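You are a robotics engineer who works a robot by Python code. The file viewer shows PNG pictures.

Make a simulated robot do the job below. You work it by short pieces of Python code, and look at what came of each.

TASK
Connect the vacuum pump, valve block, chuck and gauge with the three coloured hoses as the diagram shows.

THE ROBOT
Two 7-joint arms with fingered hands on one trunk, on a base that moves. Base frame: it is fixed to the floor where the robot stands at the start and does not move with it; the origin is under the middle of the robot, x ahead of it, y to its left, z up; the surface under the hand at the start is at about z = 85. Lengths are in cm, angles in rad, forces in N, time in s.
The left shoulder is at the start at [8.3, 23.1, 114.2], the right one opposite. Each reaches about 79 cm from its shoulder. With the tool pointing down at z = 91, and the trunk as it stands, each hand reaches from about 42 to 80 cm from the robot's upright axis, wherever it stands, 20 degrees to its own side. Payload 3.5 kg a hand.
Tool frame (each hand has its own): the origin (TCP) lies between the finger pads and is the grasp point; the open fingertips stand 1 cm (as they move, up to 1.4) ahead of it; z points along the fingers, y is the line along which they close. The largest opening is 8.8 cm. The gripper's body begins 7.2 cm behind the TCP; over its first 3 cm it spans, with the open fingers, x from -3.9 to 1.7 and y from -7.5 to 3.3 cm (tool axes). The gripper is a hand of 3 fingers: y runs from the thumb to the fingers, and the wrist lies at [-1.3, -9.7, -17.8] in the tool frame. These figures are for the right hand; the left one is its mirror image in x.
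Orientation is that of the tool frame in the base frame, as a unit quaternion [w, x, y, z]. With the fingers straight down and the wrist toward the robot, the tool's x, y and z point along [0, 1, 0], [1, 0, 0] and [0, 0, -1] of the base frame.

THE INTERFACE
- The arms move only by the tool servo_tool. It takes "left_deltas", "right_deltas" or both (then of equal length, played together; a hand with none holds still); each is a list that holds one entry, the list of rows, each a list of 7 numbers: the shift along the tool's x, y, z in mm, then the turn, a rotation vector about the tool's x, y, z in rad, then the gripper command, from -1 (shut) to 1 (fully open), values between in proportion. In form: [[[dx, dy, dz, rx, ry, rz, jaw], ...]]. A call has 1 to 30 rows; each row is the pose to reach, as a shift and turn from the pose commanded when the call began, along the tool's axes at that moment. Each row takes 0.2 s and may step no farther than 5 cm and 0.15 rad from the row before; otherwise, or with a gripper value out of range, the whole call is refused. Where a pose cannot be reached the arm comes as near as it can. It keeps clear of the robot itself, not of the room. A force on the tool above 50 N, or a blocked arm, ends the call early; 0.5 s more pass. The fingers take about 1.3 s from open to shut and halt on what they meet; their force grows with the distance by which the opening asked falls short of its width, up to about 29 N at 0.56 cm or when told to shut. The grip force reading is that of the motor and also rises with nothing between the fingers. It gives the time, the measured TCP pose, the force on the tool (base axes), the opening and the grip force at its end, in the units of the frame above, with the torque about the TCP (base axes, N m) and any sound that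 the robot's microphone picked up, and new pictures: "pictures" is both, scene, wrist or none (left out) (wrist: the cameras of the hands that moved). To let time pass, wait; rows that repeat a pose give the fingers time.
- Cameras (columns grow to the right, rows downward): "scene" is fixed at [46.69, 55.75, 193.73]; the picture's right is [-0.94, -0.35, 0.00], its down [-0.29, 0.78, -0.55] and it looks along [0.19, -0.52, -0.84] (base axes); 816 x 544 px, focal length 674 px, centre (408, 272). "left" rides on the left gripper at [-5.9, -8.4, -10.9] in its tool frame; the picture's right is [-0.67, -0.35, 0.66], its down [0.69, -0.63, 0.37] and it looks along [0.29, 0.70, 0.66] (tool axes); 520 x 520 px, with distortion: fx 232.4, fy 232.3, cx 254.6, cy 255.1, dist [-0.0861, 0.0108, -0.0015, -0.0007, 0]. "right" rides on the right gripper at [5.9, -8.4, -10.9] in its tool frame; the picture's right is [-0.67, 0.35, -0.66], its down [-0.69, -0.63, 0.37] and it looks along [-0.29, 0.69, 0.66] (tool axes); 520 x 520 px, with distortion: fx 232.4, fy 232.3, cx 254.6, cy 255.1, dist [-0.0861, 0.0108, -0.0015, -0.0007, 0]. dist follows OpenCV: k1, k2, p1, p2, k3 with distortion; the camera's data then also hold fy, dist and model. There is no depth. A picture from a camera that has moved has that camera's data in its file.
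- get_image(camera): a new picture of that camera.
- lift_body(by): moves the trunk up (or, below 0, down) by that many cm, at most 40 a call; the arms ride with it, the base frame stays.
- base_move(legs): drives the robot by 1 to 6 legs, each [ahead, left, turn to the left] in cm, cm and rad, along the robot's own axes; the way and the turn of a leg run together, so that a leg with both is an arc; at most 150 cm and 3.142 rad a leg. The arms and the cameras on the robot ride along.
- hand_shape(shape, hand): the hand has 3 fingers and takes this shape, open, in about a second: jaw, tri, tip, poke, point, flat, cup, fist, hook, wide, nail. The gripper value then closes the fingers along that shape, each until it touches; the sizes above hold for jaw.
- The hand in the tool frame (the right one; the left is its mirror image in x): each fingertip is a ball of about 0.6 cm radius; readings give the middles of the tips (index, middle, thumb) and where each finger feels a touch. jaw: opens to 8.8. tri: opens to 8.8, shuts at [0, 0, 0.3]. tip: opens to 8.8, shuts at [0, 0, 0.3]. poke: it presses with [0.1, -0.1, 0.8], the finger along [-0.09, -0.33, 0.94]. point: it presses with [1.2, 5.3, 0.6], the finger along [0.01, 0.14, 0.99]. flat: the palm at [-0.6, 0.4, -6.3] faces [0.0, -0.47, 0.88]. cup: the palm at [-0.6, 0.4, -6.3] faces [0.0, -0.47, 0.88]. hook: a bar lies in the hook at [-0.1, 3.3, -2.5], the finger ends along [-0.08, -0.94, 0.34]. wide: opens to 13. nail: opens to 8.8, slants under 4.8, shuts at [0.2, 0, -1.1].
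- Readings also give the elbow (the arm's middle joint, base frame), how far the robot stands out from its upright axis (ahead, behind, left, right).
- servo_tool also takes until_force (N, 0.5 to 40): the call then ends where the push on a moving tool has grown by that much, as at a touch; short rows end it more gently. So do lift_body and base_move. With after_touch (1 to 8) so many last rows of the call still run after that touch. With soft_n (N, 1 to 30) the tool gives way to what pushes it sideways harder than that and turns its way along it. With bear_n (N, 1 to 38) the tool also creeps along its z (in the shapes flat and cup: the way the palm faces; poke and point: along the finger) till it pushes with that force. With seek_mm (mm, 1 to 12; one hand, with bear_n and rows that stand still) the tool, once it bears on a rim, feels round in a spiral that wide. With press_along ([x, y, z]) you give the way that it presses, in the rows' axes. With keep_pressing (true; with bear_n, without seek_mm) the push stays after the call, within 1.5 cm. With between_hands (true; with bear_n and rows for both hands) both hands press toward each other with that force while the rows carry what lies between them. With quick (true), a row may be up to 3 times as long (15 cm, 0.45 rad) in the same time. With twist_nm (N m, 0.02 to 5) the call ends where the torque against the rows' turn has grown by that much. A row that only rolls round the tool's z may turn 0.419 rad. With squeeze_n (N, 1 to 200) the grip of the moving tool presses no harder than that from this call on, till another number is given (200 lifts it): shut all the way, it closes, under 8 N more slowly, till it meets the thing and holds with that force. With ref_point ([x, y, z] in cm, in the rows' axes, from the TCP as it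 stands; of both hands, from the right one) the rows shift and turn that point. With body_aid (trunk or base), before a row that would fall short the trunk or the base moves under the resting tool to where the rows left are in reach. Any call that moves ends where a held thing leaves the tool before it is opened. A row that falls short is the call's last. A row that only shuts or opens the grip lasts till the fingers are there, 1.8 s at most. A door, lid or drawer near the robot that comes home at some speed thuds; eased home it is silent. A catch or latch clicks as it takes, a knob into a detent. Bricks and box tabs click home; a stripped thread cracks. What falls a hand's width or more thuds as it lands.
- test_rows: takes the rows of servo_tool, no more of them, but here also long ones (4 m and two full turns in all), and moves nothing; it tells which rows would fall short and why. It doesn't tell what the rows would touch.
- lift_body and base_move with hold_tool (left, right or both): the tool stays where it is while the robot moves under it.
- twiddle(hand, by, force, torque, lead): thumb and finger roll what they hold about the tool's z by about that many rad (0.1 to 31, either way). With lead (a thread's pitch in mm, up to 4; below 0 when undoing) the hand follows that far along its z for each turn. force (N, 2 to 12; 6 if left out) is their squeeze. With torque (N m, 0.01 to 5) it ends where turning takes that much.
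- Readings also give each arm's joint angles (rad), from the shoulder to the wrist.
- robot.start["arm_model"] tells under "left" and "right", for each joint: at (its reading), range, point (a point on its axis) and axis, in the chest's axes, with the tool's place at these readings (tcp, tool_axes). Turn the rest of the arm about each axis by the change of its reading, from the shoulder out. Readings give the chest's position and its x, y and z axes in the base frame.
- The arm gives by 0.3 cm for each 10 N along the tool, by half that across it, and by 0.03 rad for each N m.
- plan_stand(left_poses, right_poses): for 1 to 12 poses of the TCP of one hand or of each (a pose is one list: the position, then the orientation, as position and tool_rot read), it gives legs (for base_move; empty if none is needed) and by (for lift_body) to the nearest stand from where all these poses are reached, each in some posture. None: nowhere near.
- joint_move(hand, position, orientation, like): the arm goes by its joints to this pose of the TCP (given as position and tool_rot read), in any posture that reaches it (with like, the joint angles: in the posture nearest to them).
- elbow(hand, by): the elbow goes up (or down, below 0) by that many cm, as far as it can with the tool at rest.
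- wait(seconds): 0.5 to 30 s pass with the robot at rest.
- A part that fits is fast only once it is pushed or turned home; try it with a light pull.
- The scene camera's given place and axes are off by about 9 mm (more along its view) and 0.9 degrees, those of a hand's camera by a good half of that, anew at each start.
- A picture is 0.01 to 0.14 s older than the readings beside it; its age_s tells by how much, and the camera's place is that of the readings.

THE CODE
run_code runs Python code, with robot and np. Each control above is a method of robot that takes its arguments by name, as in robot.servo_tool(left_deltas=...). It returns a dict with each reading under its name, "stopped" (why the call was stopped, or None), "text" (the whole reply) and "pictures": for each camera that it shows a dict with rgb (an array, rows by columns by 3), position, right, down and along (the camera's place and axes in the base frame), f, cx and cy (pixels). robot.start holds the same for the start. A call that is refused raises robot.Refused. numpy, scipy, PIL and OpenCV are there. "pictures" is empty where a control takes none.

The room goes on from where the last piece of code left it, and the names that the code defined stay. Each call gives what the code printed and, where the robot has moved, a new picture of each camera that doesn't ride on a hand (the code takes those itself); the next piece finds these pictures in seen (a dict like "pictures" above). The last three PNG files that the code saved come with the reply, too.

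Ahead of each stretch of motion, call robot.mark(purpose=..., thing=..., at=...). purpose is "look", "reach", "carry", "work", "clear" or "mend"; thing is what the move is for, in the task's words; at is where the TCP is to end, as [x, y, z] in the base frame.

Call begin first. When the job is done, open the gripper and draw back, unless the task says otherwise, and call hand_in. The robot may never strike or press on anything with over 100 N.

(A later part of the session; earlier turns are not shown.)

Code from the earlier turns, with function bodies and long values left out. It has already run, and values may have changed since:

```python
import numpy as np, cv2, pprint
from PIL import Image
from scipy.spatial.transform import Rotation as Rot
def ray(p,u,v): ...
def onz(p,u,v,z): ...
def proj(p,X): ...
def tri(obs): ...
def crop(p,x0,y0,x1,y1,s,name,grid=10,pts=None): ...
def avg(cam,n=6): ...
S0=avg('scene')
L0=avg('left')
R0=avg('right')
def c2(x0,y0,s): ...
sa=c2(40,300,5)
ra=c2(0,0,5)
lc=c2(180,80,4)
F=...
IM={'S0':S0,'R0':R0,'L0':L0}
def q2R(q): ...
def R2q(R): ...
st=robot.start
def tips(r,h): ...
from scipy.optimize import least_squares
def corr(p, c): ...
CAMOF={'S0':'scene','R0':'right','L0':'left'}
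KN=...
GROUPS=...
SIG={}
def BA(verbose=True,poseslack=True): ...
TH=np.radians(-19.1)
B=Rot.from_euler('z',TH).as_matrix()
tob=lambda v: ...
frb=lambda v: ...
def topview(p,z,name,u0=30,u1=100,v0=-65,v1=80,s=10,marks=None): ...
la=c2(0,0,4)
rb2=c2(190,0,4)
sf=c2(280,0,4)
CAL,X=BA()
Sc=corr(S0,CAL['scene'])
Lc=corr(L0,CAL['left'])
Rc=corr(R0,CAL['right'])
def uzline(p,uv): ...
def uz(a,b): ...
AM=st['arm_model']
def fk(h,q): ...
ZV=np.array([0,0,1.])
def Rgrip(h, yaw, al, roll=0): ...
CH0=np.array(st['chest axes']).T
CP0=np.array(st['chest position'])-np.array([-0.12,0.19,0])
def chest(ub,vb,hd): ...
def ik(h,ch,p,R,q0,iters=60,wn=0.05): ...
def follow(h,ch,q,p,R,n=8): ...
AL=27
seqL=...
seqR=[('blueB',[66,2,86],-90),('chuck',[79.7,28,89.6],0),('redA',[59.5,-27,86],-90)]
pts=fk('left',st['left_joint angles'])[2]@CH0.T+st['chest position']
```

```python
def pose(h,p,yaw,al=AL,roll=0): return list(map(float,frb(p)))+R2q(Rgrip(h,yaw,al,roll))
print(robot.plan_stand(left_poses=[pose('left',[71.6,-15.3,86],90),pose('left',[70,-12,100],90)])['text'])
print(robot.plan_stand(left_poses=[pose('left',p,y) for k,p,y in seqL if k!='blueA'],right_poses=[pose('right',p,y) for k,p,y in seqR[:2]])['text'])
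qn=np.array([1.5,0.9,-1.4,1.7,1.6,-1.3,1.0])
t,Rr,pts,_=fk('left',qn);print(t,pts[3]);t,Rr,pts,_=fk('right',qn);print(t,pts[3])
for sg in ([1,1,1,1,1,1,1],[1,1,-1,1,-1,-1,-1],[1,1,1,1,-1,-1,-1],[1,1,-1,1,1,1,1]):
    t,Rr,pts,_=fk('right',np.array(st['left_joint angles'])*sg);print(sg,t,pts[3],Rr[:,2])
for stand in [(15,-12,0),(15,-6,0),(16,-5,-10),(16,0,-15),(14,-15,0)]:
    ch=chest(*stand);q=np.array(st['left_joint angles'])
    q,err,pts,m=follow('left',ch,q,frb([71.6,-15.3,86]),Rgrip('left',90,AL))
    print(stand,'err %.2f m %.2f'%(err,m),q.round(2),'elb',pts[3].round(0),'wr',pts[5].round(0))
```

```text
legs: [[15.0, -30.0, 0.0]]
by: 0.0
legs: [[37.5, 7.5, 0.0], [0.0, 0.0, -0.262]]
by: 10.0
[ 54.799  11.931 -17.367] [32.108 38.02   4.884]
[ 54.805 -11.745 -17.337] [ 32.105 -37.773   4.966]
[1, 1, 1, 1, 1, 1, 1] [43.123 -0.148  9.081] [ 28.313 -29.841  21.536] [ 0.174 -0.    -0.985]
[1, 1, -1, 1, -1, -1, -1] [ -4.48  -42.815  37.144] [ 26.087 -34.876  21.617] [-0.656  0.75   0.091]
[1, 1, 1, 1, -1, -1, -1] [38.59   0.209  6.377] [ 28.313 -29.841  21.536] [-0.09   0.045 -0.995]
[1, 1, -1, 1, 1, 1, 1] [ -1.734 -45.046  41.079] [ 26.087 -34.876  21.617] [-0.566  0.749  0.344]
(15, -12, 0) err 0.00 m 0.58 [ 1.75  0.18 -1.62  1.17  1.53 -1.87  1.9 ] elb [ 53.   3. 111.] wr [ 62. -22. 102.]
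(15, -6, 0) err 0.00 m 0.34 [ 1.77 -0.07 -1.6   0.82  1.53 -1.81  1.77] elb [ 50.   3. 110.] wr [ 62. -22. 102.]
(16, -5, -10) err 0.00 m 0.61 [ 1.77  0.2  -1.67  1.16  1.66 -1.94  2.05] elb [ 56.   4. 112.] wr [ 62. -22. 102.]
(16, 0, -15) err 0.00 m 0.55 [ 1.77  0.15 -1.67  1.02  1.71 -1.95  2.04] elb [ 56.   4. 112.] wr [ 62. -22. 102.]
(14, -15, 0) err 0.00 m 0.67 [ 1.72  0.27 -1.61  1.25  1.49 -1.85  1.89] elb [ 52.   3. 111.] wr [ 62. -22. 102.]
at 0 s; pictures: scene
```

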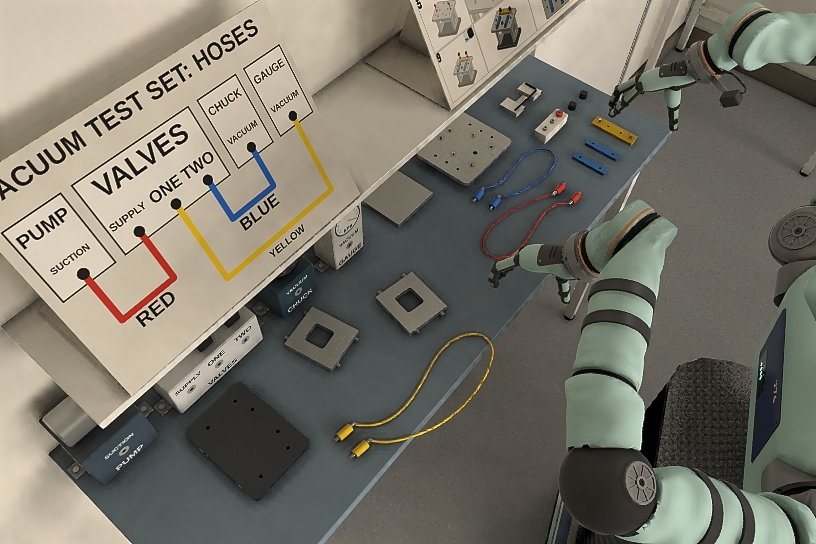

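```python
def best(h,ch,p,R,seeds=None):
    out=[]
    for q0 in seeds or [[1.5,0.9,-1.4,1.7,1.4,-1.6,1.7],[1.5,0.9,-1.4,1.4,2.1,-0.7,-0.9]]:
        q,err,pts,m=ik(h,ch,p,R,q0,iters=40)
        out.append((m-err,q,err,pts,m))
    return max(out,key=lambda a:a[0])[1:]
for stand in [(18,22,0),(18,28,0),(20,28,0),(18,25,-10),(20,20,10)]:
    print('stand',stand);ch=chest(*stand)
    for h,seq in (('left',[s for s in seqL if s[0]!='blueA']),('right',seqR[:2])):
        for k,p,yaw in seq:
            q,err,pts,m=best(h,ch,frb(p),Rgrip(h,yaw,AL))
            print('  ',h,k,'err %.2f m %.2f'%(err,m),q.round(2),'elb',pts[3].round(0),'wr',pts[5].round(0))
```

```text
stand (18, 22, 0)
   left yelA err 0.00 m 0.12 [ 1.57  0.95 -1.71  2.39  1.53 -2.27  2.52] elb [ 53.  60. 113.] wr [ 49.  34. 102.]
   left gauge err 0.00 m 0.89 [ 1.72  0.49 -1.58  1.22  1.82 -0.6  -0.5 ] elb [ 57.  47. 113.] wr [ 73.  24. 106.]
   left yelB err 0.00 m 0.00 [ 1.61  0.91 -1.79  2.51  1.62 -2.38  2.75] elb [ 53.  59. 114.] wr [ 45.  34. 102.]
   left one err 0.00 m 0.56 [ 1.26  1.19 -1.15  1.42  2.3  -0.91 -1.24] elb [ 47.  68. 110.] wr [ 73.  57. 106.]
   left two err 0.00 m 0.71 [ 1.34  1.11 -1.23  1.48  2.15 -0.82 -1.07] elb [ 49.  66. 111.] wr [ 73.  51. 106.]
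   right blueB err 0.00 m 0.38 [ 1.46  0.97 -1.51  2.13  1.37 -2.08  2.11] elb [ 52. -18. 111.] wr [ 56.   9. 102.]
   right chuck err 0.00 m 0.93 [ 1.72  0.53 -1.58  1.26  1.82 -0.59 -0.5 ] elb [ 57.  -4. 114.] wr [ 73.  18. 106.]
stand (18, 28, 0)
   left yelA err 0.00 m 0.24 [ 1.69  0.72 -1.74  2.27  1.69 -2.3   2.66] elb [ 56.  59. 114.] wr [ 49.  34. 102.]
   left gauge err 0.00 m 0.69 [ 1.75  0.29 -1.56  1.01  1.86 -0.63 -0.51] elb [ 56.  47. 113.] wr [ 73.  24. 106.]
   left yelB err 0.00 m 0.12 [ 1.75  0.66 -1.81  2.39  1.79 -2.36  2.88] elb [ 56.  58. 115.] wr [ 45.  34. 102.]
   left one err 0.00 m 0.71 [ 1.34  1.11 -1.23  1.48  2.15 -0.82 -1.07] elb [ 49.  72. 111.] wr [ 73.  57. 106.]
   left two err 0.00 m 0.86 [ 1.42  1.   -1.3   1.5   2.   -0.76 -0.89] elb [ 51.  69. 111.] wr [ 73.  51. 106.]
   right blueB err 0.00 m 0.32 [ 1.39  1.16 -1.5   2.19  1.23 -1.91  1.94] elb [ 48. -17. 112.] wr [ 56.   9. 102.]
   right chuck err 0.00 m 1.09 [ 1.55  0.69 -1.37  1.38  1.74 -0.74 -0.54] elb [ 55.  -4. 111.] wr [ 73.  18. 106.]
stand (20, 28, 0)
   left yelA err 0.00 m 0.18 [ 1.72  0.69 -1.78  2.33  1.74 -2.33  2.77] elb [ 58.  58. 115.] wr [ 49.  34. 102.]
   left gauge err 0.00 m 0.74 [ 1.78  0.34 -1.63  1.14  1.76 -0.58 -0.35] elb [ 59.  48. 114.] wr [ 73.  24. 106.]
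   left yelB err 0.00 m 0.01 [ 1.79  0.61 -1.85  2.44  1.84 -2.37  2.99] elb [ 58.  56. 116.] wr [ 45.  34. 102.]
   left one err 0.00 m 0.75 [ 1.35  1.17 -1.28  1.59  2.11 -0.76 -1.03] elb [ 50.  73. 112.] wr [ 73.  57. 106.]
   left two err 0.00 m 0.91 [ 1.44  1.06 -1.35  1.61  1.95 -0.7  -0.82] elb [ 52.  70. 112.] wr [ 73.  51. 106.]
   right blueB err 0.00 m 0.25 [ 1.37  1.18 -1.49  2.26  1.25 -1.98  2.  ] elb [ 49. -17. 112.] wr [ 56.   9. 102.]
   right chuck err 0.00 m 1.02 [ 1.57  0.73 -1.41  1.49  1.66 -0.7  -0.42] elb [ 57.  -5. 111.] wr [ 73.  18. 106.]
stand (18, 25, -10)
   left yelA err 0.00 m 0.03 [ 1.61  1.01 -1.8   2.49  1.67 -2.36  2.79] elb [ 58.  58. 114.] wr [ 49.  34. 102.]
   left gauge err 0.00 m 1.08 [ 1.57  0.68 -1.39  1.41  1.51 -0.74 -0.19] elb [ 60.  49. 111.] wr [ 73.  24. 106.]
   left yelB err 2.53 m 0.00 [ 1.72  0.91 -1.95  2.51  1.74 -2.38  3.  ] elb [ 59.  55. 116.] wr [ 47.  34. 102.]
   left one err 0.00 m 0.56 [ 1.2   1.46 -1.24  1.64  2.3  -0.71 -1.23] elb [ 49.  70. 114.] wr [ 73.  57. 106.]
   left two err 0.00 m 0.78 [ 1.31  1.37 -1.32  1.69  2.08 -0.64 -0.99] elb [ 51.  68. 114.] wr [ 73.  51. 106.]
   right blueB err 0.00 m 0.52 [ 1.51  0.83 -1.51  1.99  1.27 -1.93  1.89] elb [ 47. -17. 111.] wr [ 56.   9. 102.]
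   right chuck err 0.00 m 0.71 [ 1.69  0.31 -1.45  1.01  2.   -0.72 -0.79] elb [ 52.  -1. 111.] wr [ 73.  18. 106.]
stand (20, 20, 10)
   left yelA err 0.00 m 0.18 [ 1.58  0.83 -1.67  2.33  1.46 -2.22  2.37] elb [ 49.  61. 112.] wr [ 49.  34. 102.]
   left gauge err 0.00 m 0.70 [ 1.73  0.3  -1.51  1.1   1.91 -0.66 -0.64] elb [ 55.  45. 112.] wr [ 73.  24. 106.]
   left yelB err 0.00 m 0.05 [ 1.6   0.82 -1.73  2.46  1.54 -2.34  2.58] elb [ 50.  61. 112.] wr [ 45.  34. 102.]
   left one err 0.00 m 0.57 [ 1.34  0.95 -1.13  1.28  2.29 -1.03 -1.26] elb [ 46.  65. 109.] wr [ 73.  57. 106.]
   left two err 0.00 m 0.69 [ 1.4   0.89 -1.2   1.35  2.17 -0.93 -1.12] elb [ 47.  64. 109.] wr [ 73.  51. 106.]
   right blueB err 0.00 m 0.17 [ 1.51  1.13 -1.67  2.34  1.48 -2.17  2.41] elb [ 58. -17. 114.] wr [ 56.   9. 102.]
   right chuck err 0.00 m 0.94 [ 1.56  0.78 -1.42  1.57  1.43 -0.73 -0.08] elb [ 62.  -8. 112.] wr [ 73.  18. 106.]
at 0 s; pictures: none, as the robot has not moved
```

```python
from scipy.interpolate import PchipInterpolator
cur=dict(st)
def upd(r):
    global cur
    if 'left_position' in r or 'right_position' in r: cur={**cur,**{k:v for k,v in r.items() if k!='pictures'}}
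    return r
def PR(h): return np.array(cur[h+'_position'],float),q2R(cur[h+'_tool_rot'])
def show(h):
    p,R=PR(h);x,y,hd=cur['robot x, y, heading']
    print(h,'t',cur['time'],'stop',cur['stopped'],'| tcp',tob(p),'F',tob(cur[h+'_ft_force']),'open',cur[h+'_opening'],'grip',cur[h+'_grasp_force'])
    print('   q',cur[h+'_joint angles'],'elbow',tob(cur[h+'_elbow']).round(1),'stand',tob([x,y,0])[:2].round(1),round(np.degrees(hd-TH),1),'chest z',cur['chest position'][2])
def jaw(w): return float(np.clip(2*w/8.8-1,-1,1))
JW={'left':1.0,'right':1.0}
def rows(h,wps,vl=3.0,va=0.11,ease=True,nmin=2):
    # wps: (bench position, R in base axes or None, jaw or None); one smooth path through them
    p0,R0=PR(h);Ps=[np.zeros(3)];Rs=[np.zeros(3)];Js=[JW[h]];Rl=R0
    for p,R,j in wps:
        Rl=Rl if R is None else R
        Ps.append(R0.T@(frb(p)-p0));Rs.append(Rot.from_matrix(R0.T@Rl).as_rotvec());Js.append(Js[-1] if j is None else j)
    Ps,Rs,Js=map(np.array,(Ps,Rs,Js))
    seg=np.maximum(np.maximum(np.linalg.norm(np.diff(Ps,axis=0),axis=1)/vl,np.linalg.norm(np.diff(Rs,axis=0),axis=1)/va),1e-3)
    s=np.r_[0,np.cumsum(seg)]
    W=np.c_[Ps@R0.T@B,Rs,Js]
    f=PchipInterpolator(s,W,axis=0)
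    n=max(nmin,int(np.ceil(s[-1]+(2 if ease else 0))))
    while True:
        w=np.ones(n)
        if ease and n>=4: w[0]=w[-1]=0.35;w[1]=w[-2]=0.75
        Y=f(np.cumsum(w)/w.sum()*s[-1]);Y[:,:3]=Y[:,:3]@B.T@R0
        D=np.diff(np.vstack([np.zeros(7),Y]),axis=0)
        if np.linalg.norm(D[:,:3],axis=1).max()<4.8 and np.linalg.norm(D[:,3:6],axis=1).max()<0.145: break
        n+=1
    Y[:,:3]*=10;Y[:,6]=np.clip(Y[:,6],-1,1)
    return Y.tolist()
def play(h,rw,**k):
    r=upd(robot.servo_tool(**{h+'_deltas':[rw]},**k));JW[h]=rw[-1][6];show(h);return r
def test(h,rw):
    print(len(rw),'rows:',robot.test_rows(**{h+'_deltas':[rw]})['text'])
def leg(ub,vb,hd):
    x,y,a=cur['robot x, y, heading'];T=frb([ub,vb,0])[:2]-[x,y];th=np.radians(hd)+TH-a
    d=np.array([[np.cos(a),np.sin(a)],[-np.sin(a),np.cos(a)]])@T
    if abs(th)>1e-4:
        A,Bq=np.sin(th)/th,(1-np.cos(th))/th;d=np.linalg.solve([[A,-Bq],[Bq,A]],d)
    return [float(d[0]),float(d[1]),float(th)]
def mark(pu,th,at): robot.mark(purpose=pu,thing=th,at=[float(x) for x in frb(at)])
mark('reach','blue hose',[71.6,-15.3,86.1])
lg=leg(14,-10,-5);print(lg)
r=upd(robot.base_move(legs=[lg]));print(r['text']);show('left');show('right')
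```

```text
[12.924334268551306, -11.88403870633013, -0.41962434973063345]
time: 2.2
left_position: [52.79, -33.17, 113.3]
left_tool_rot: [-0.001, 0.839, 0.545, 0.0]
left_ft_force: [0.4, 0.3, -0.1]
left_ft_torque: [0.0, 0.0, 0.02]
left_opening: 8.74
left_grasp_force: 0.1
left_shape: jaw
left_fingertips: [[-0.49, 4.91, 0.17], [0.96, 5.01, 0.35], [0.04, -4.98, 0.16]]
left_joint angles: [2.135, 0.799, -1.258, 1.864, 2.082, -1.967, 2.178]
left_elbow: [53.37, -0.64, 128.61]
right_position: [29.45, -63.17, 116.59]
right_tool_rot: [-0.002, 0.839, 0.544, 0.0]
right_ft_force: [0.3, -0.6, -0.3]
right_ft_torque: [0.03, 0.01, 0.03]
right_opening: 8.76
right_grasp_force: 0.2
right_shape: jaw
right_fingertips: [[0.51, 4.9, 0.21], [-0.93, 5.0, 0.3], [0.02, -5.06, 0.15]]
right_joint angles: [0.902, 2.508, -0.447, 2.149, 2.534, -1.082, 0.646]
right_elbow: [-8.27, -54.29, 133.01]
trunk travel left (down, up): [-20.0, 25.5]
robot x, y, heading: [10.12, -14.53, -0.42]
stands out: [53.2, 24.9, 35.1, 51.4]
chest position: [12.24, -15.35, 112.29]
chest axes: [[0.8995, -0.4009, -0.1738], [0.4074, 0.9133, 0.0014], [0.1581, -0.072, 0.9848]]
left t 2.2 stop None | tcp [ 60.738 -14.07  113.3  ] F [ 0.28   0.414 -0.1  ] open 8.74 grip 0.1
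   q [2.135, 0.799, -1.258, 1.864, 2.082, -1.967, 2.178] elbow [ 50.6  16.9 128.6] stand [ 14.3 -10.4] -5.0 chest z 112.29
right t 2.2 stop None | tcp [ 48.499 -50.056 116.59 ] F [ 0.48  -0.469 -0.3  ] open 8.76 grip 0.2
   q [0.902, 2.508, -0.447, 2.149, 2.534, -1.082, 0.646] elbow [  9.9 -54.  133. ] stand [ 14.3 -10.4] -5.0 chest z 112.29
at 2 s; pictures: scene
```

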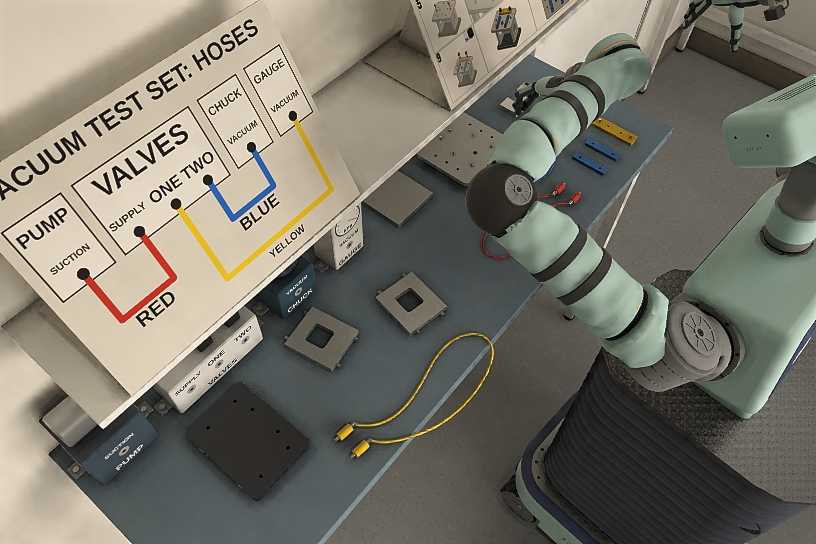

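```python
L1=avg('left',4);IM['L1']=L1;CAMOF['L1']='left'
R1=avg('right',4);IM['R1']=R1;CAMOF['R1']='right'
crop(L1,0,0,520,520,2,'a.png',grid=20)
crop(R1,0,0,520,520,2,'c.png',grid=20)
a=topview(Sc,86.0,None,65,75,-21,-10,50);b=topview(corr(L1,CAL['left']),86.0,None,65,75,-21,-10,50)
c=topview(Rc,86.0,None,65,75,-21,-10,50);d=topview(Sc,86.0,None,51,61,36,47,50)
Image.fromarray(np.vstack([np.hstack([a,b]),np.hstack([c,d])])).save('b.png')
rw=rows('left',[([68,-16.5,100],Rgrip('left',90,20),jaw(4)),([71.3,-16,92],Rgrip('left',90,AL),jaw(2.7))]);test('left',rw)
```

```text
11 rows: every row is in reach
left fingertips at the last pose, as now bent (base frame): [[66.6, -40.3, 91.8], [67.1, -39.1, 92.4], [57.4, -36.6, 92.1]]
at 2 s; pictures: scene, a.png, c.png, b.png
```

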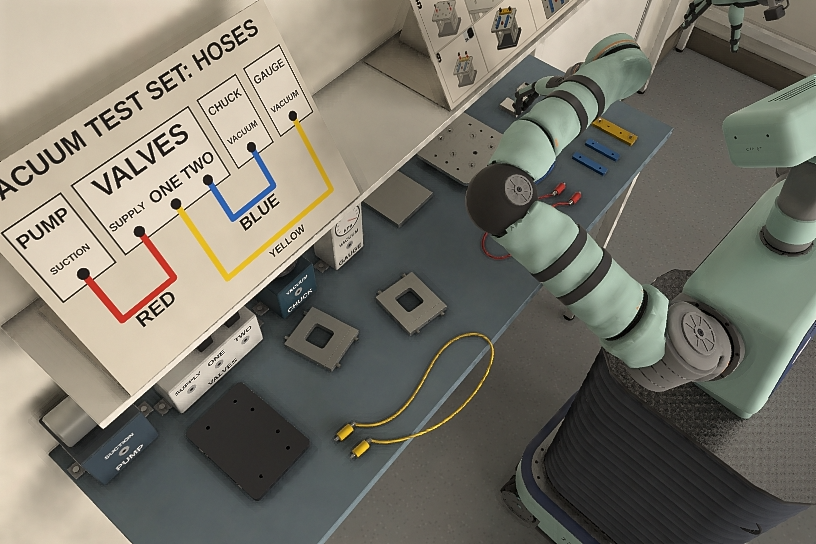

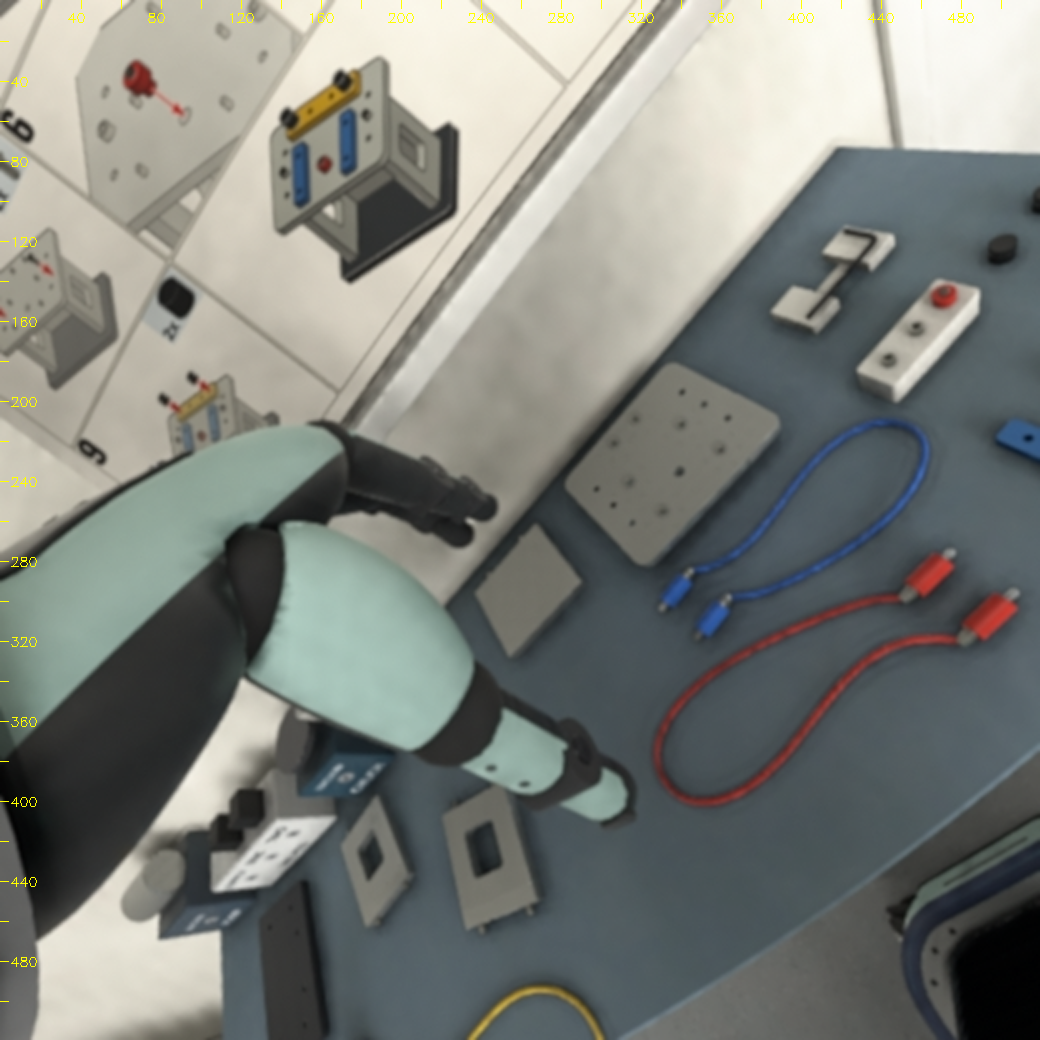

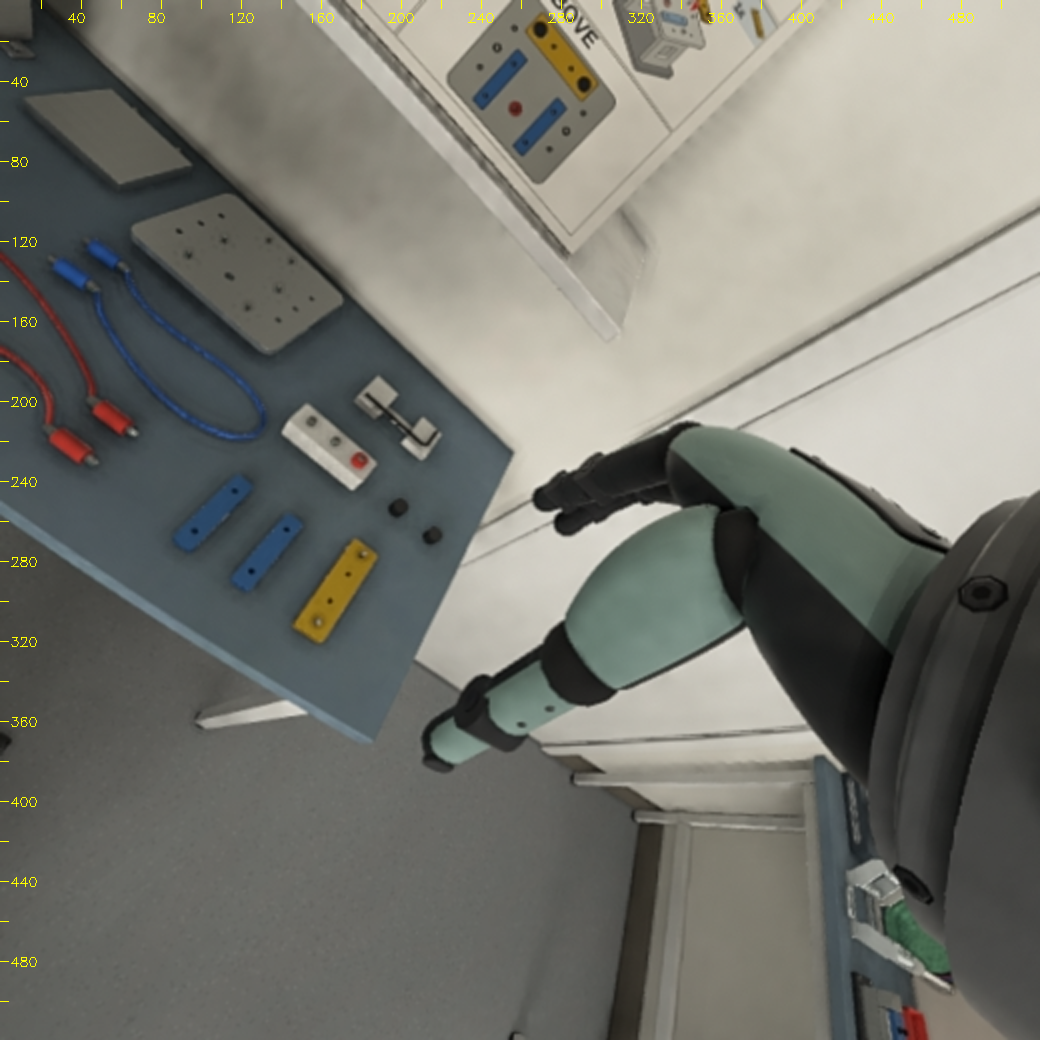

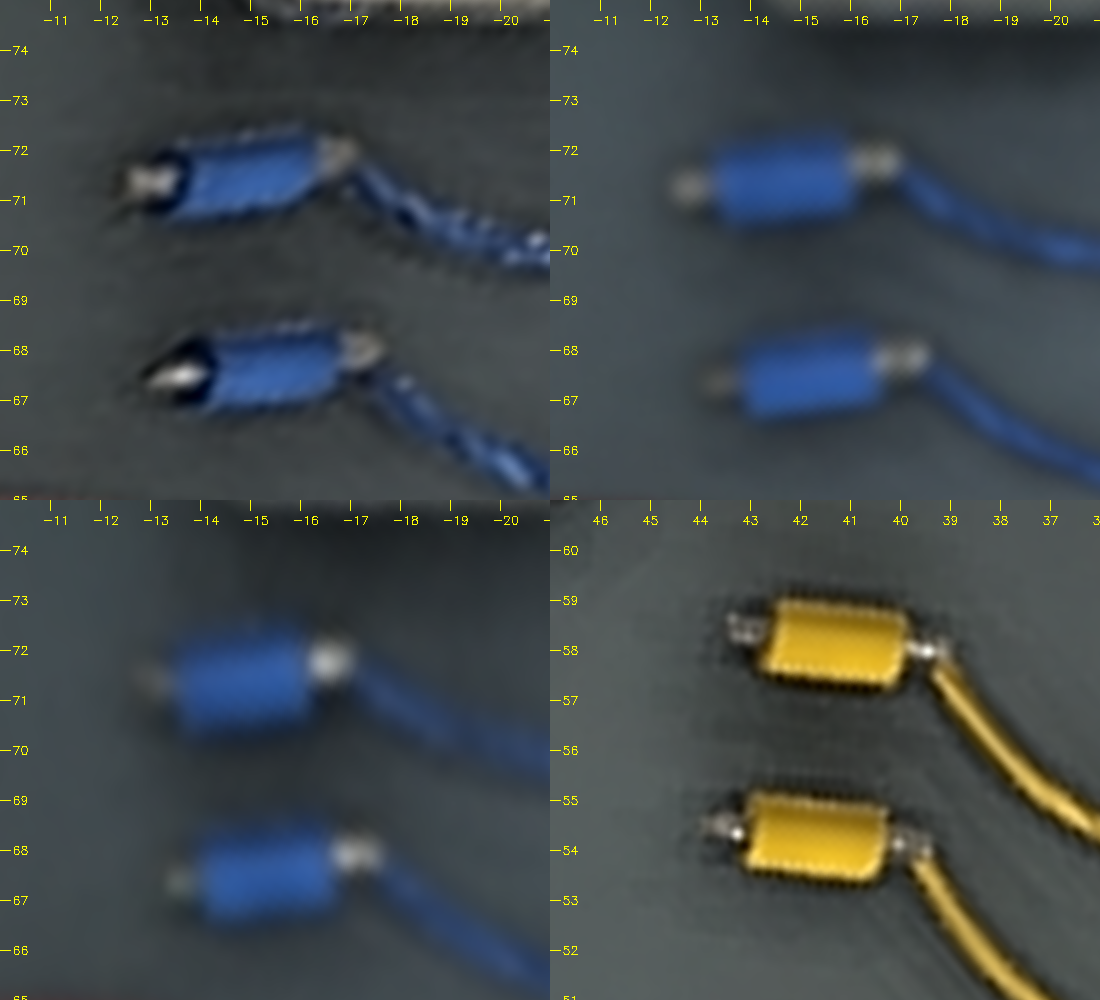

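```python
def nv(yaw): return np.array([np.cos(np.radians(yaw)),np.sin(np.radians(yaw)),0])
pl=np.array([71.45,-14.75,86.05]);yw=98
g=pl-0.6*nv(yw)
Rg=Rgrip('left',yw,AL)
mark('reach','blue hose',g)
rw=rows('left',[([67.5,-16.3,100],Rgrip('left',yw-3,20),jaw(4)),(g+[0,-1.0,4.5],Rg,jaw(2.7))])
r=play('left',rw);print(cur['left_fingertips'])
L2=avg('left',4);IM['L2']=L2;CAMOF['L2']='left'
crop(L2,0,0,520,520,2,'a.png',grid=20,pts=proj(corr(L2,CAL['left']),np.vstack([tips(cur,'left'),frb(pl)])))
topview(corr(L2,CAL['left']),86.05,'b.png',65,76,-21,-10,60);
```

```text
left t 4.9 stop None | tcp [ 71.639 -16.274  90.62 ] F [0.847 0.611 0.4  ] open 2.73 grip 0.1
   q [1.862, 0.197, -1.635, 1.089, 1.782, -2.009, 2.035] elbow [ 52.8   1.7 114.9] stand [ 14.3 -10.4] -5.0 chest z 112.09
[[-0.51, 1.9, 0.25], [0.87, 1.95, 0.49], [0.01, -1.93, 0.22]]
at 5 s; pictures: scene, a.png, b.png
```

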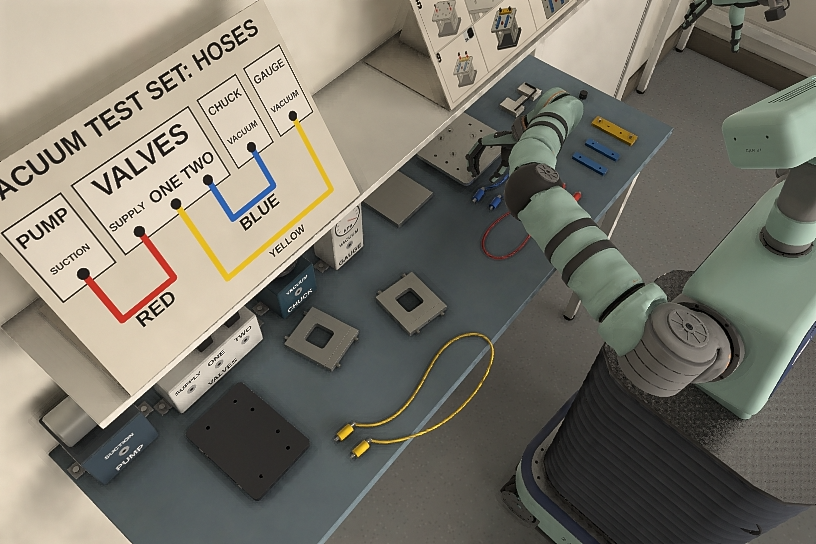

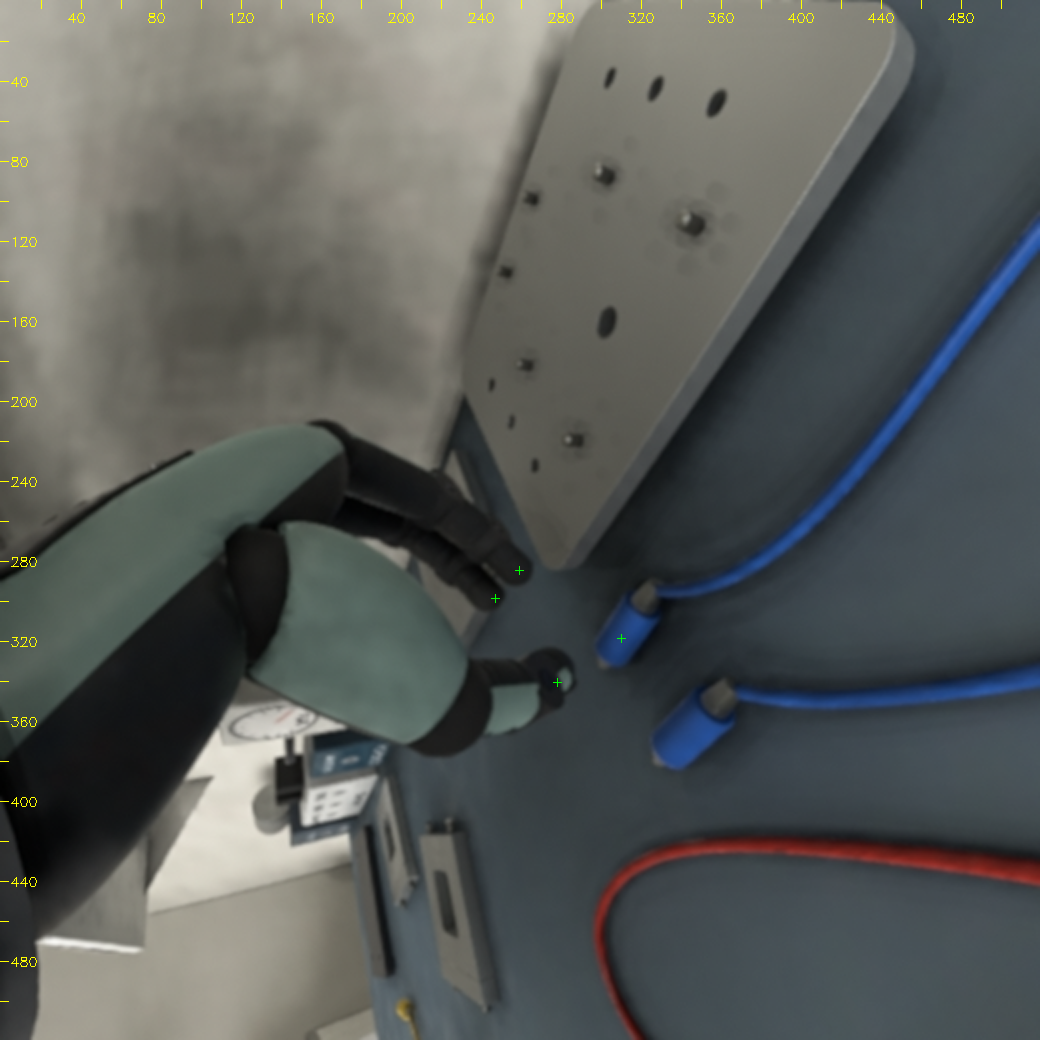

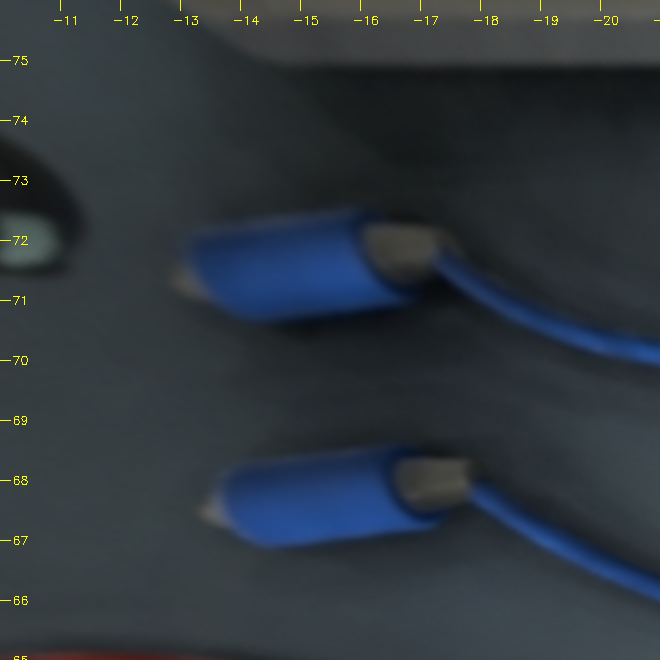

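```python
def blob(p,uv,rad=3.0,dark=True):
    g=cv2.GaussianBlur(p['rgb'].astype(np.float32).mean(2),(0,0),0.5);u,v=uv
    for it in range(6):
        x0,y0=int(round(u)),int(round(v));k=int(rad*1.6)+2
        if x0-k<0 or y0-k<0 or x0+k>=g.shape[1] or y0+k>=g.shape[0]: return None
        W=g[y0-k:y0+k+1,x0-k:x0+k+1];Y,Xx=np.mgrid[y0-k:y0+k+1,x0-k:x0+k+1]
        m=np.hypot(Xx-u,Y-v)<=rad
        lo,hi=W[m].min(),np.percentile(W[m],85)
        w=np.clip((lo+0.6*(hi-lo))-W,0,None)*m
        if w.sum()==0: return None
        u,v=(w*Xx).sum()/w.sum(),(w*Y).sum()/w.sum()
    return float(u),float(v)
def cam(i): return corr(IM[i],CAL[CAMOF[i]])
h2=c2(0,0,2)
for k,uv,rad in [('gp_big',(607,322),11),('gp1',(535,466),6),('gp2',(512,422),6),('gp5',(717,103),10),('gp6',(656,88),9),('gp7',(610,77),8)]:
    F[k]['L2']=blob(L2,h2(*uv),rad);print(k,F[k]['L2'],proj(cam('L2'),X[k]))
for i in ['L1','R1']:
    for k in ['gp_big','gp1','gp2','gp5','gp6','gp7','bb1','bb2','yb1','yb2']:
        u=proj(cam(i),X[k])[0]
        if 5<u[0]<514 and 5<u[1]<514:
            b=blob(IM[i],u,3);print(i,k,u,b)
            if b and np.linalg.norm(b-u)<3: F[k][i]=b
for i in ['S0','L0','R0']:
    for k in ['gp_big','gp1','gp2','gp5','gp6','gp7','bb1','bb2','yb1','yb2','bp1','bp2','bp3']:
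        if i in F[k]: F[k][i]=blob(IM[i],F[k][i],2.8)
for k in ['gp3','gp4']: SIG[k]=1.5
crop(L2,225,260,345,380,8,'a.png',pts=proj(cam('L2'),tips(cur,'left')))
crop(L1,60,350,280,490,5,'b.png',pts=proj(cam('L1'),np.array([X[k] for k in ['supply','one','two','chuck','v_br','v_bl','f1a','f1b','f1c','f1d','f2b','f2c','f2d']]+[frb([81.55,66.57,89.5])])));
```

```text
gp_big (303.34347326529144, 160.79950277926795) [[301.998 164.817]]
gp1 (267.0868251505155, 232.47114791080455) [[266.494 235.204]]
gp2 (255.39711367846706, 210.57907471079082) [[255.046 213.017]]
gp5 (357.9309511907394, 51.29901821900797) [[356.109  58.374]]
gp6 (327.5019363493683, 43.741812716996954) [[326.493  50.161]]
gp7 (304.5178073406873, 38.41339397638673) [[303.934  43.873]]
L1 gp_big [339.239 234.965] (339.4160572389069, 235.60113206379293)
L1 gp1 [315.78  260.539] (315.7189510321345, 261.04268484145143)
L1 gp2 [306.652 251.643] (306.2271001930918, 252.06366064719927)
L1 gp5 [363.529 208.51 ] (363.4077664313711, 208.63563879636934)
L1 gp6 [351.714 201.786] (351.6129885820798, 201.77798527086136)
L1 gp7 [340.902 195.542] (340.6067086605511, 195.65213560664446)
R1 gp_big [115.356 137.376] (114.23526982542404, 137.757831580767)
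R1 gp1 [ 90.108 114.745] (89.11434013182033, 115.21842997200598)
R1 gp2 [101.053 110.778] (100.0467491789181, 111.25885273716803)
R1 gp5 [139.485 159.202] (138.69297201574983, 159.571612137867)
R1 gp6 [147.952 153.709] (147.1860506456593, 154.0005153085561)
R1 gp7 [155.982 148.701] (155.3245643077703, 148.8702187117239)
R1 bb1 [143.485 263.739] (142.8386360731633, 264.3816557721663)
R1 bb2 [125.853 284.41 ] (125.21743391504205, 285.17170605513627)
R1 yb1 [174.073 285.998] (173.61535375997252, 286.5851948998777)
R1 yb2 [165.103 299.129] (164.53078496795618, 300.06277439978925)
at 5 s; pictures: a.png, b.png
```

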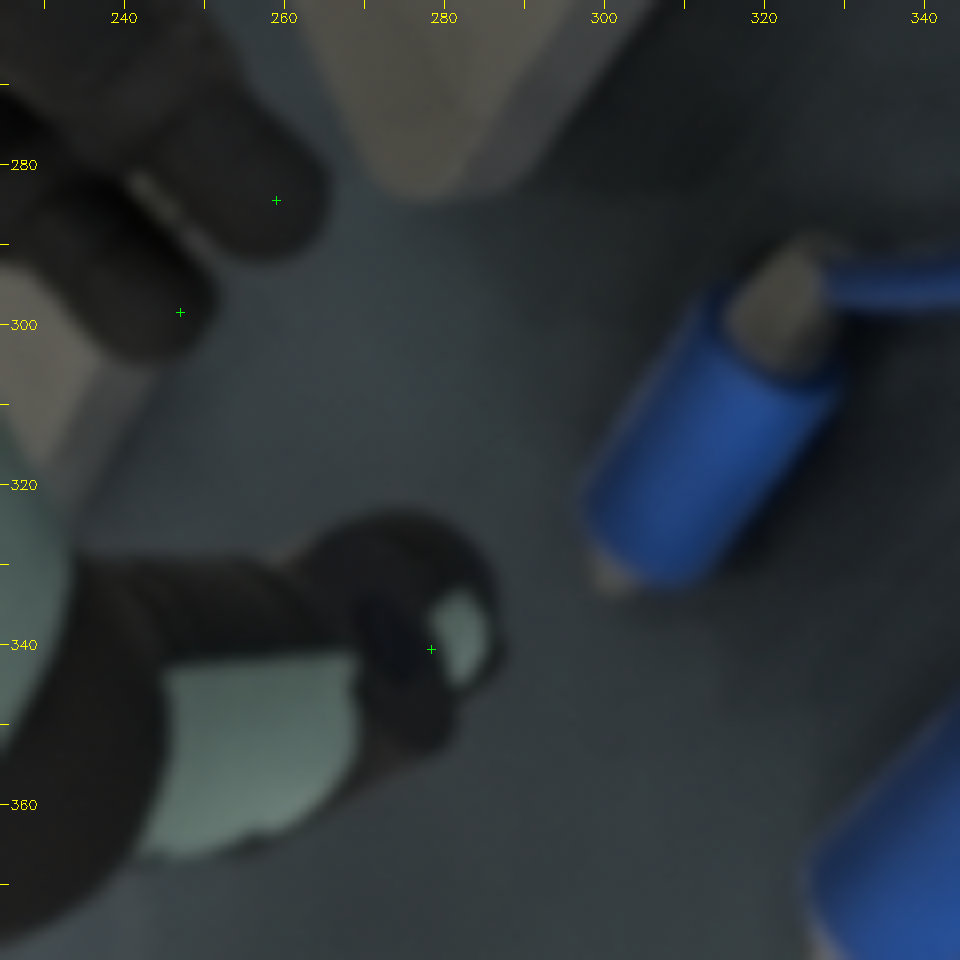

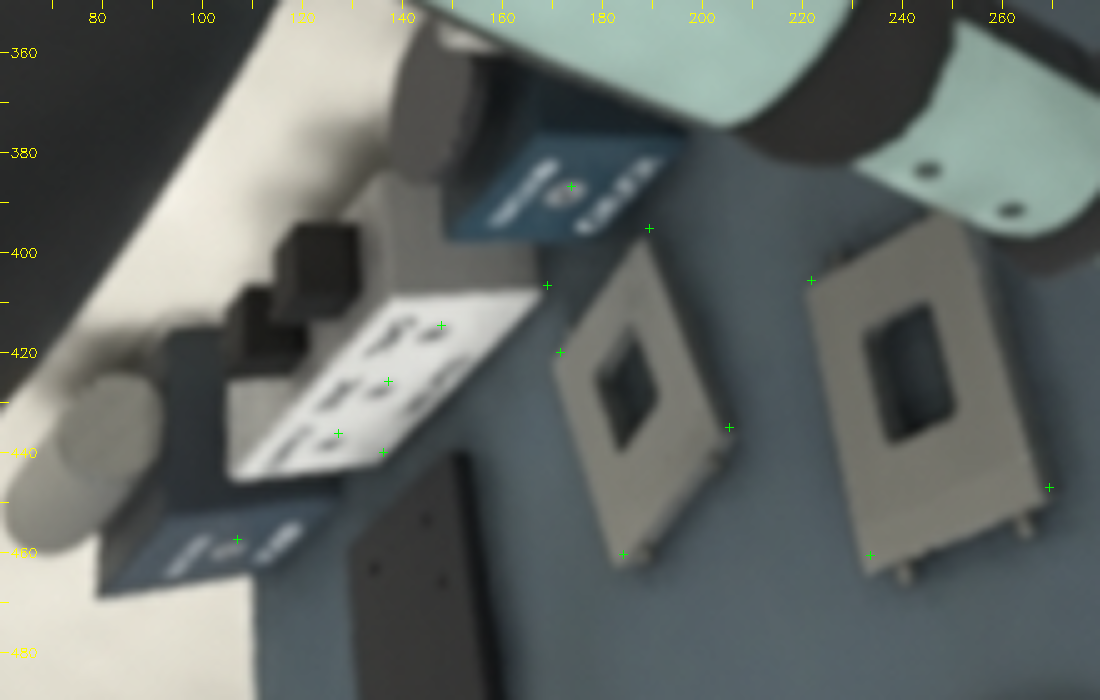

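```python
k1=c2(60,350,5)
for k,uv in dict(chuck=(565,194),two=(432,333),one=(379,390),supply=(329,444),pump=(228,549),v_br=(544,291),v_bl=(380,463),v_tr=(391,297),f1a=(642,237),f1b=(724,438),f1c=(615,566),f1d=(552,362),f2b=(1043,498),f2c=(864,574),f2d=(804,289)).items(): F[k]['L1']=k1(*uv)
F['pump']['S0']=blob(S0,F['pump']['S0'],1.8)
F['blueA']['L1']=h2(676,590);F['blueB']['L1']=h2(713,618);F['redA']['L1']=h2(930,574);F['redB']['L1']=h2(990,616)
F['blueA']['R1']=h2(105,255);F['blueB']['R1']=h2(72,274);F['redA']['R1']=h2(112,418);F['redB']['R1']=h2(70,446)
F['blueA']['L2']=(312.7,314.2)
tl2=tips(cur,'left')
KN+=[('L2',tl2[0],(257.3,283.8),1.5),('L2',tl2[1],(243,296.5),1.5)]
GROUPS[0]=['supply','one','two','chuck','gauge','pump']
STAND={'S0':0,'L0':0,'R0':0,'L1':1,'R1':1,'L2':1};SPOS={1:np.array(cur['robot x, y, heading'][:2]+[0])}
def corr(p,c,o=None,op=None):
    M=np.c_[p['right'],p['down'],p['along']]
    U,_,Vt=np.linalg.svd(M);M=U@Vt
    M2=M@Rot.from_rotvec(c[3:6]).as_matrix();pos=np.array(p['position'])+M@c[:3]
    if o is not None:
        Rz=Rot.from_euler('z',o[2]).as_matrix();M2=Rz@M2;pos=op+Rz@(pos-op)+[o[0],o[1],0]
    q=dict(p);q['position']=pos;q['right'],q['down'],q['along']=M2.T
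    if len(c)>6:
        q['f']=p['f']*(1+c[6])
        if 'fy' in p: q['fy']=p['fy']*(1+c[6])
    return q
def BA(verbose=True,so=(.3,.3,.004),sf=.005,sp=(.05,.002)):
    names=[k for k in F if len(F[k])>1]
    X0=np.array([X[k] if k in X else tri([(IM[c],*uv) for c,uv in F[k].items()])[0] for k in names])
    cams=['scene','left','right'];ims=[i for i in IM if CAMOF[i]!='scene' and any(i in F[k] for k in names)];sts=sorted(SPOS)
    n1=21;n2=n1+6*len(ims);n3=n2+3*len(sts)
    def unpack(x):
        return {c:x[7*i:7*i+7] for i,c in enumerate(cams)},{c:x[n1+6*i:n1+6+6*i] for i,c in enumerate(ims)},{s:x[n2+3*i:n2+3+3*i] for i,s in enumerate(sts)},dict(zip(names,x[n3:].reshape(-1,3)))
    def res(x,det=False):
        C,E,O,X=unpack(x);r=[];D=[]
        for i in IM:
            ks=[k for k in names if i in F[k]]
            if not ks: continue
            s=STAND.get(i,0)
            Q=corr(IM[i],C[CAMOF[i]]+(np.r_[E[i],0] if i in E else 0),O.get(s),SPOS.get(s))
            e=proj(Q,np.array([X[k] for k in ks]))-np.array([F[k][i] for k in ks])
            s=np.array([SIG.get(k,0.5) for k in ks])[:,None]
            r+=list((e/s).ravel());D+=[(i,k,ee) for k,ee in zip(ks,e)]
        for i,Xk,uv,s in KN:
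            e=proj(corr(IM[i],C[CAMOF[i]]),Xk)[0]-uv;r+=list(e/s);D.append((i,'known',e))
        for g in GROUPS:
            z=np.array([X[k][2] for k in g if k in X]);r+=list((z-z.mean())/0.05)
        r+=list(C['scene']/[.7,.7,1.2,.015,.015,.015,sf])
        for c in cams[1:]: r+=list(C[c]/[.4,.4,.6,.008,.008,.008,sf])
        for i in E: r+=list(E[i]/([sp[0]]*3+[sp[1]]*3))
        for s in O: r+=list(O[s]/so)
        return D if det else np.array(r)
    s=least_squares(res,np.r_[np.zeros(n3),X0.ravel()],loss='soft_l1',f_scale=2,x_scale='jac')
    C,E,O,Xn=unpack(s.x)
    if verbose:
        print('cost',s.cost,C,O)
        for i,k,e in res(s.x,True):
            if np.linalg.norm(e)>1.3: print('  res',i,k,e)
    return C,Xn
CAL,X=BA()
for k in ['pump','supply','one','two','chuck','gauge','v_bl','g_br','blueA','blueB','redA','redB','yelA','yelB','gp_big']: print(k,tob(X[k]))
```

```text
cost 39.827248925578886 {'scene': array([-0.009, -0.186,  0.739,  0.014,  0.02 , -0.007, -0.001]), 'left': array([-0.067, -0.217,  1.253,  0.016,  0.009,  0.006,  0.001]), 'right': array([-0.352,  0.001, -0.294,  0.007, -0.007, -0.001, -0.002])} {1: array([ 0.057, -0.065, -0.   ])}
  res L0 f1c [-1.168 -0.82 ]
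  res L0 known [-2.565 -0.524]
  res L0 known [-1.897 -0.9  ]
  res L0 known [-3.094 -2.089]
  res R0 known [-0.828 -1.456]
  res L2 known [1.829 1.187]
pump [81.785 66.374 89.496]
supply [81.767 52.786 89.492]
one [81.743 46.769 89.506]
two [81.759 40.824 89.513]
chuck [81.703 27.837 89.519]
gauge [81.659 14.065 89.524]
v_bl [81.835 56.164 85.194]
g_br [81.799 10.15  85.197]
blueA [ 71.643 -15.026  85.828]
blueB [ 67.719 -15.485  85.83 ]
redA [ 59.509 -27.53   85.833]
redB [ 55.6   -27.457  85.833]
yelA [58.398 41.286 85.838]
yelB [54.547 41.64  85.833]
gp_big [ 78.533 -22.836  87.483]
at 5 s; pictures: none, as the robot has not moved
```

```python
pl=np.array([71.64,-15.03,85.85]);g=pl-0.6*nv(yw);g[2]=86.1
rw=rows('left',[(g+[0,0,1.5],Rg,None),(g,Rg,None)],vl=1.0)
r=play('left',rw,until_force=3);print(r['text'])
```

```text
left t 7.0 stop stopped in row 5 (left hand): the force on the tool changed by as much as was asked; the commanded pose now lies on the row's line, as far along as the tool got | tcp [ 71.635 -15.62   87.91 ] F [-0.64   0.625 -0.1  ] open 2.52 grip 0.0
   q [1.815, 0.187, -1.658, 1.082, 1.735, -1.976, 2.046] elbow [ 52.8   2.  113.4] stand [ 14.3 -10.4] -5.0 chest z 112.08
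time: 7.0
left_position: [62.58, -38.2, 87.91]
left_tool_rot: [-0.149, 0.749, 0.62, 0.179]
left_ft_force: [-0.4, 0.8, -0.1]
left_ft_torque: [-0.01, -0.01, -0.01]
left_opening: 2.52
left_grasp_force: 0.0
left_shape: jaw
left_fingertips: [[-0.51, 1.9, 0.25], [0.87, 1.95, 0.49], [0.03, -2.05, 0.33]]
left_touch: [[-0.78, 2.74, 0.17], -, -]
left_joint angles: [1.815, 0.187, -1.658, 1.082, 1.735, -1.976, 2.046]
left_elbow: [50.53, -15.34, 113.41]
right_position: [29.43, -63.13, 116.6]
right_tool_rot: [-0.002, 0.839, 0.544, 0.0]
right_ft_force: [0.7, 0.4, 0.4]
right_ft_torque: [-0.01, 0.02, 0.02]
right_opening: 8.76
right_grasp_force: 0.0
right_shape: jaw
right_fingertips: [[0.51, 4.9, 0.21], [-0.93, 5.0, 0.3], [0.02, -5.06, 0.15]]
right_joint angles: [0.904, 2.51, -0.445, 2.147, 2.538, -1.087, 0.644]
right_elbow: [-7.81, -54.31, 133.24]
left joints allow a turn about the tool's z of: [1.92, -0.524]
trunk travel left (down, up): [-19.9, 25.5]
robot x, y, heading: [10.11, -14.51, -0.42]
stands out: [62.8, 24.9, 30.6, 51.4]
chest position: [12.21, -15.33, 112.08]
chest axes: [[0.8994, -0.4007, -0.1748], [0.4073, 0.9133, 0.0016], [0.159, -0.0726, 0.9846]]
stopped in row 5 (left hand): the force on the tool changed by as much as was asked; the commanded pose now lies on the row's line, as far along as the tool got
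at 7 s; pictures: scene
```

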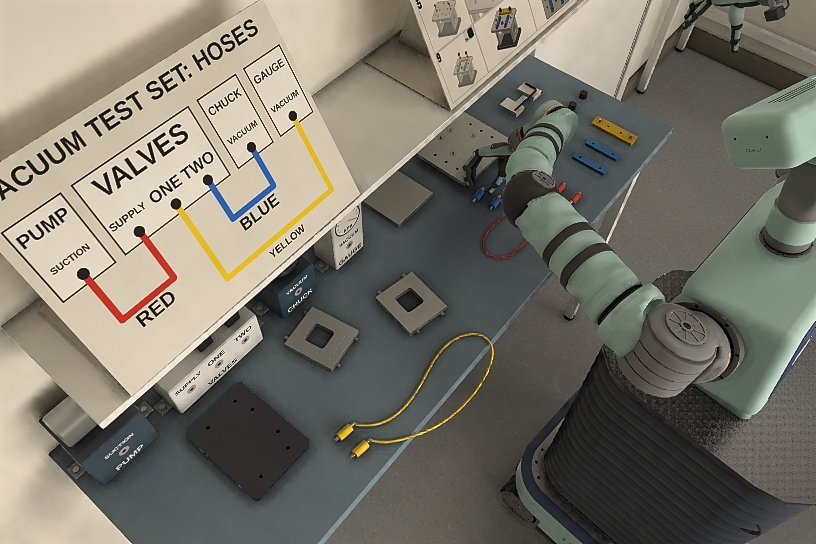

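```python
L3=avg('left',4);IM['L3']=L3;CAMOF['L3']='left';STAND['L3']=1
pp=proj(cam('L3'),np.array([X[k] for k in ['gp_big','gp1','gp2','gp5','gp6','gp7','blueA','blueB']]))
crop(L3,0,0,520,520,2,'a.png',grid=20,pts=pp)
S1=avg('scene',4)
crop(S1,440,110,560,220,9,'b.png')
topview(cam('L3'),85.85,'c.png',65,76,-21,-10,60,marks=[tob(X['blueA']),tob(X['blueB'])]);
```

```text
at 7 s; pictures: a.png, b.png, c.png
```

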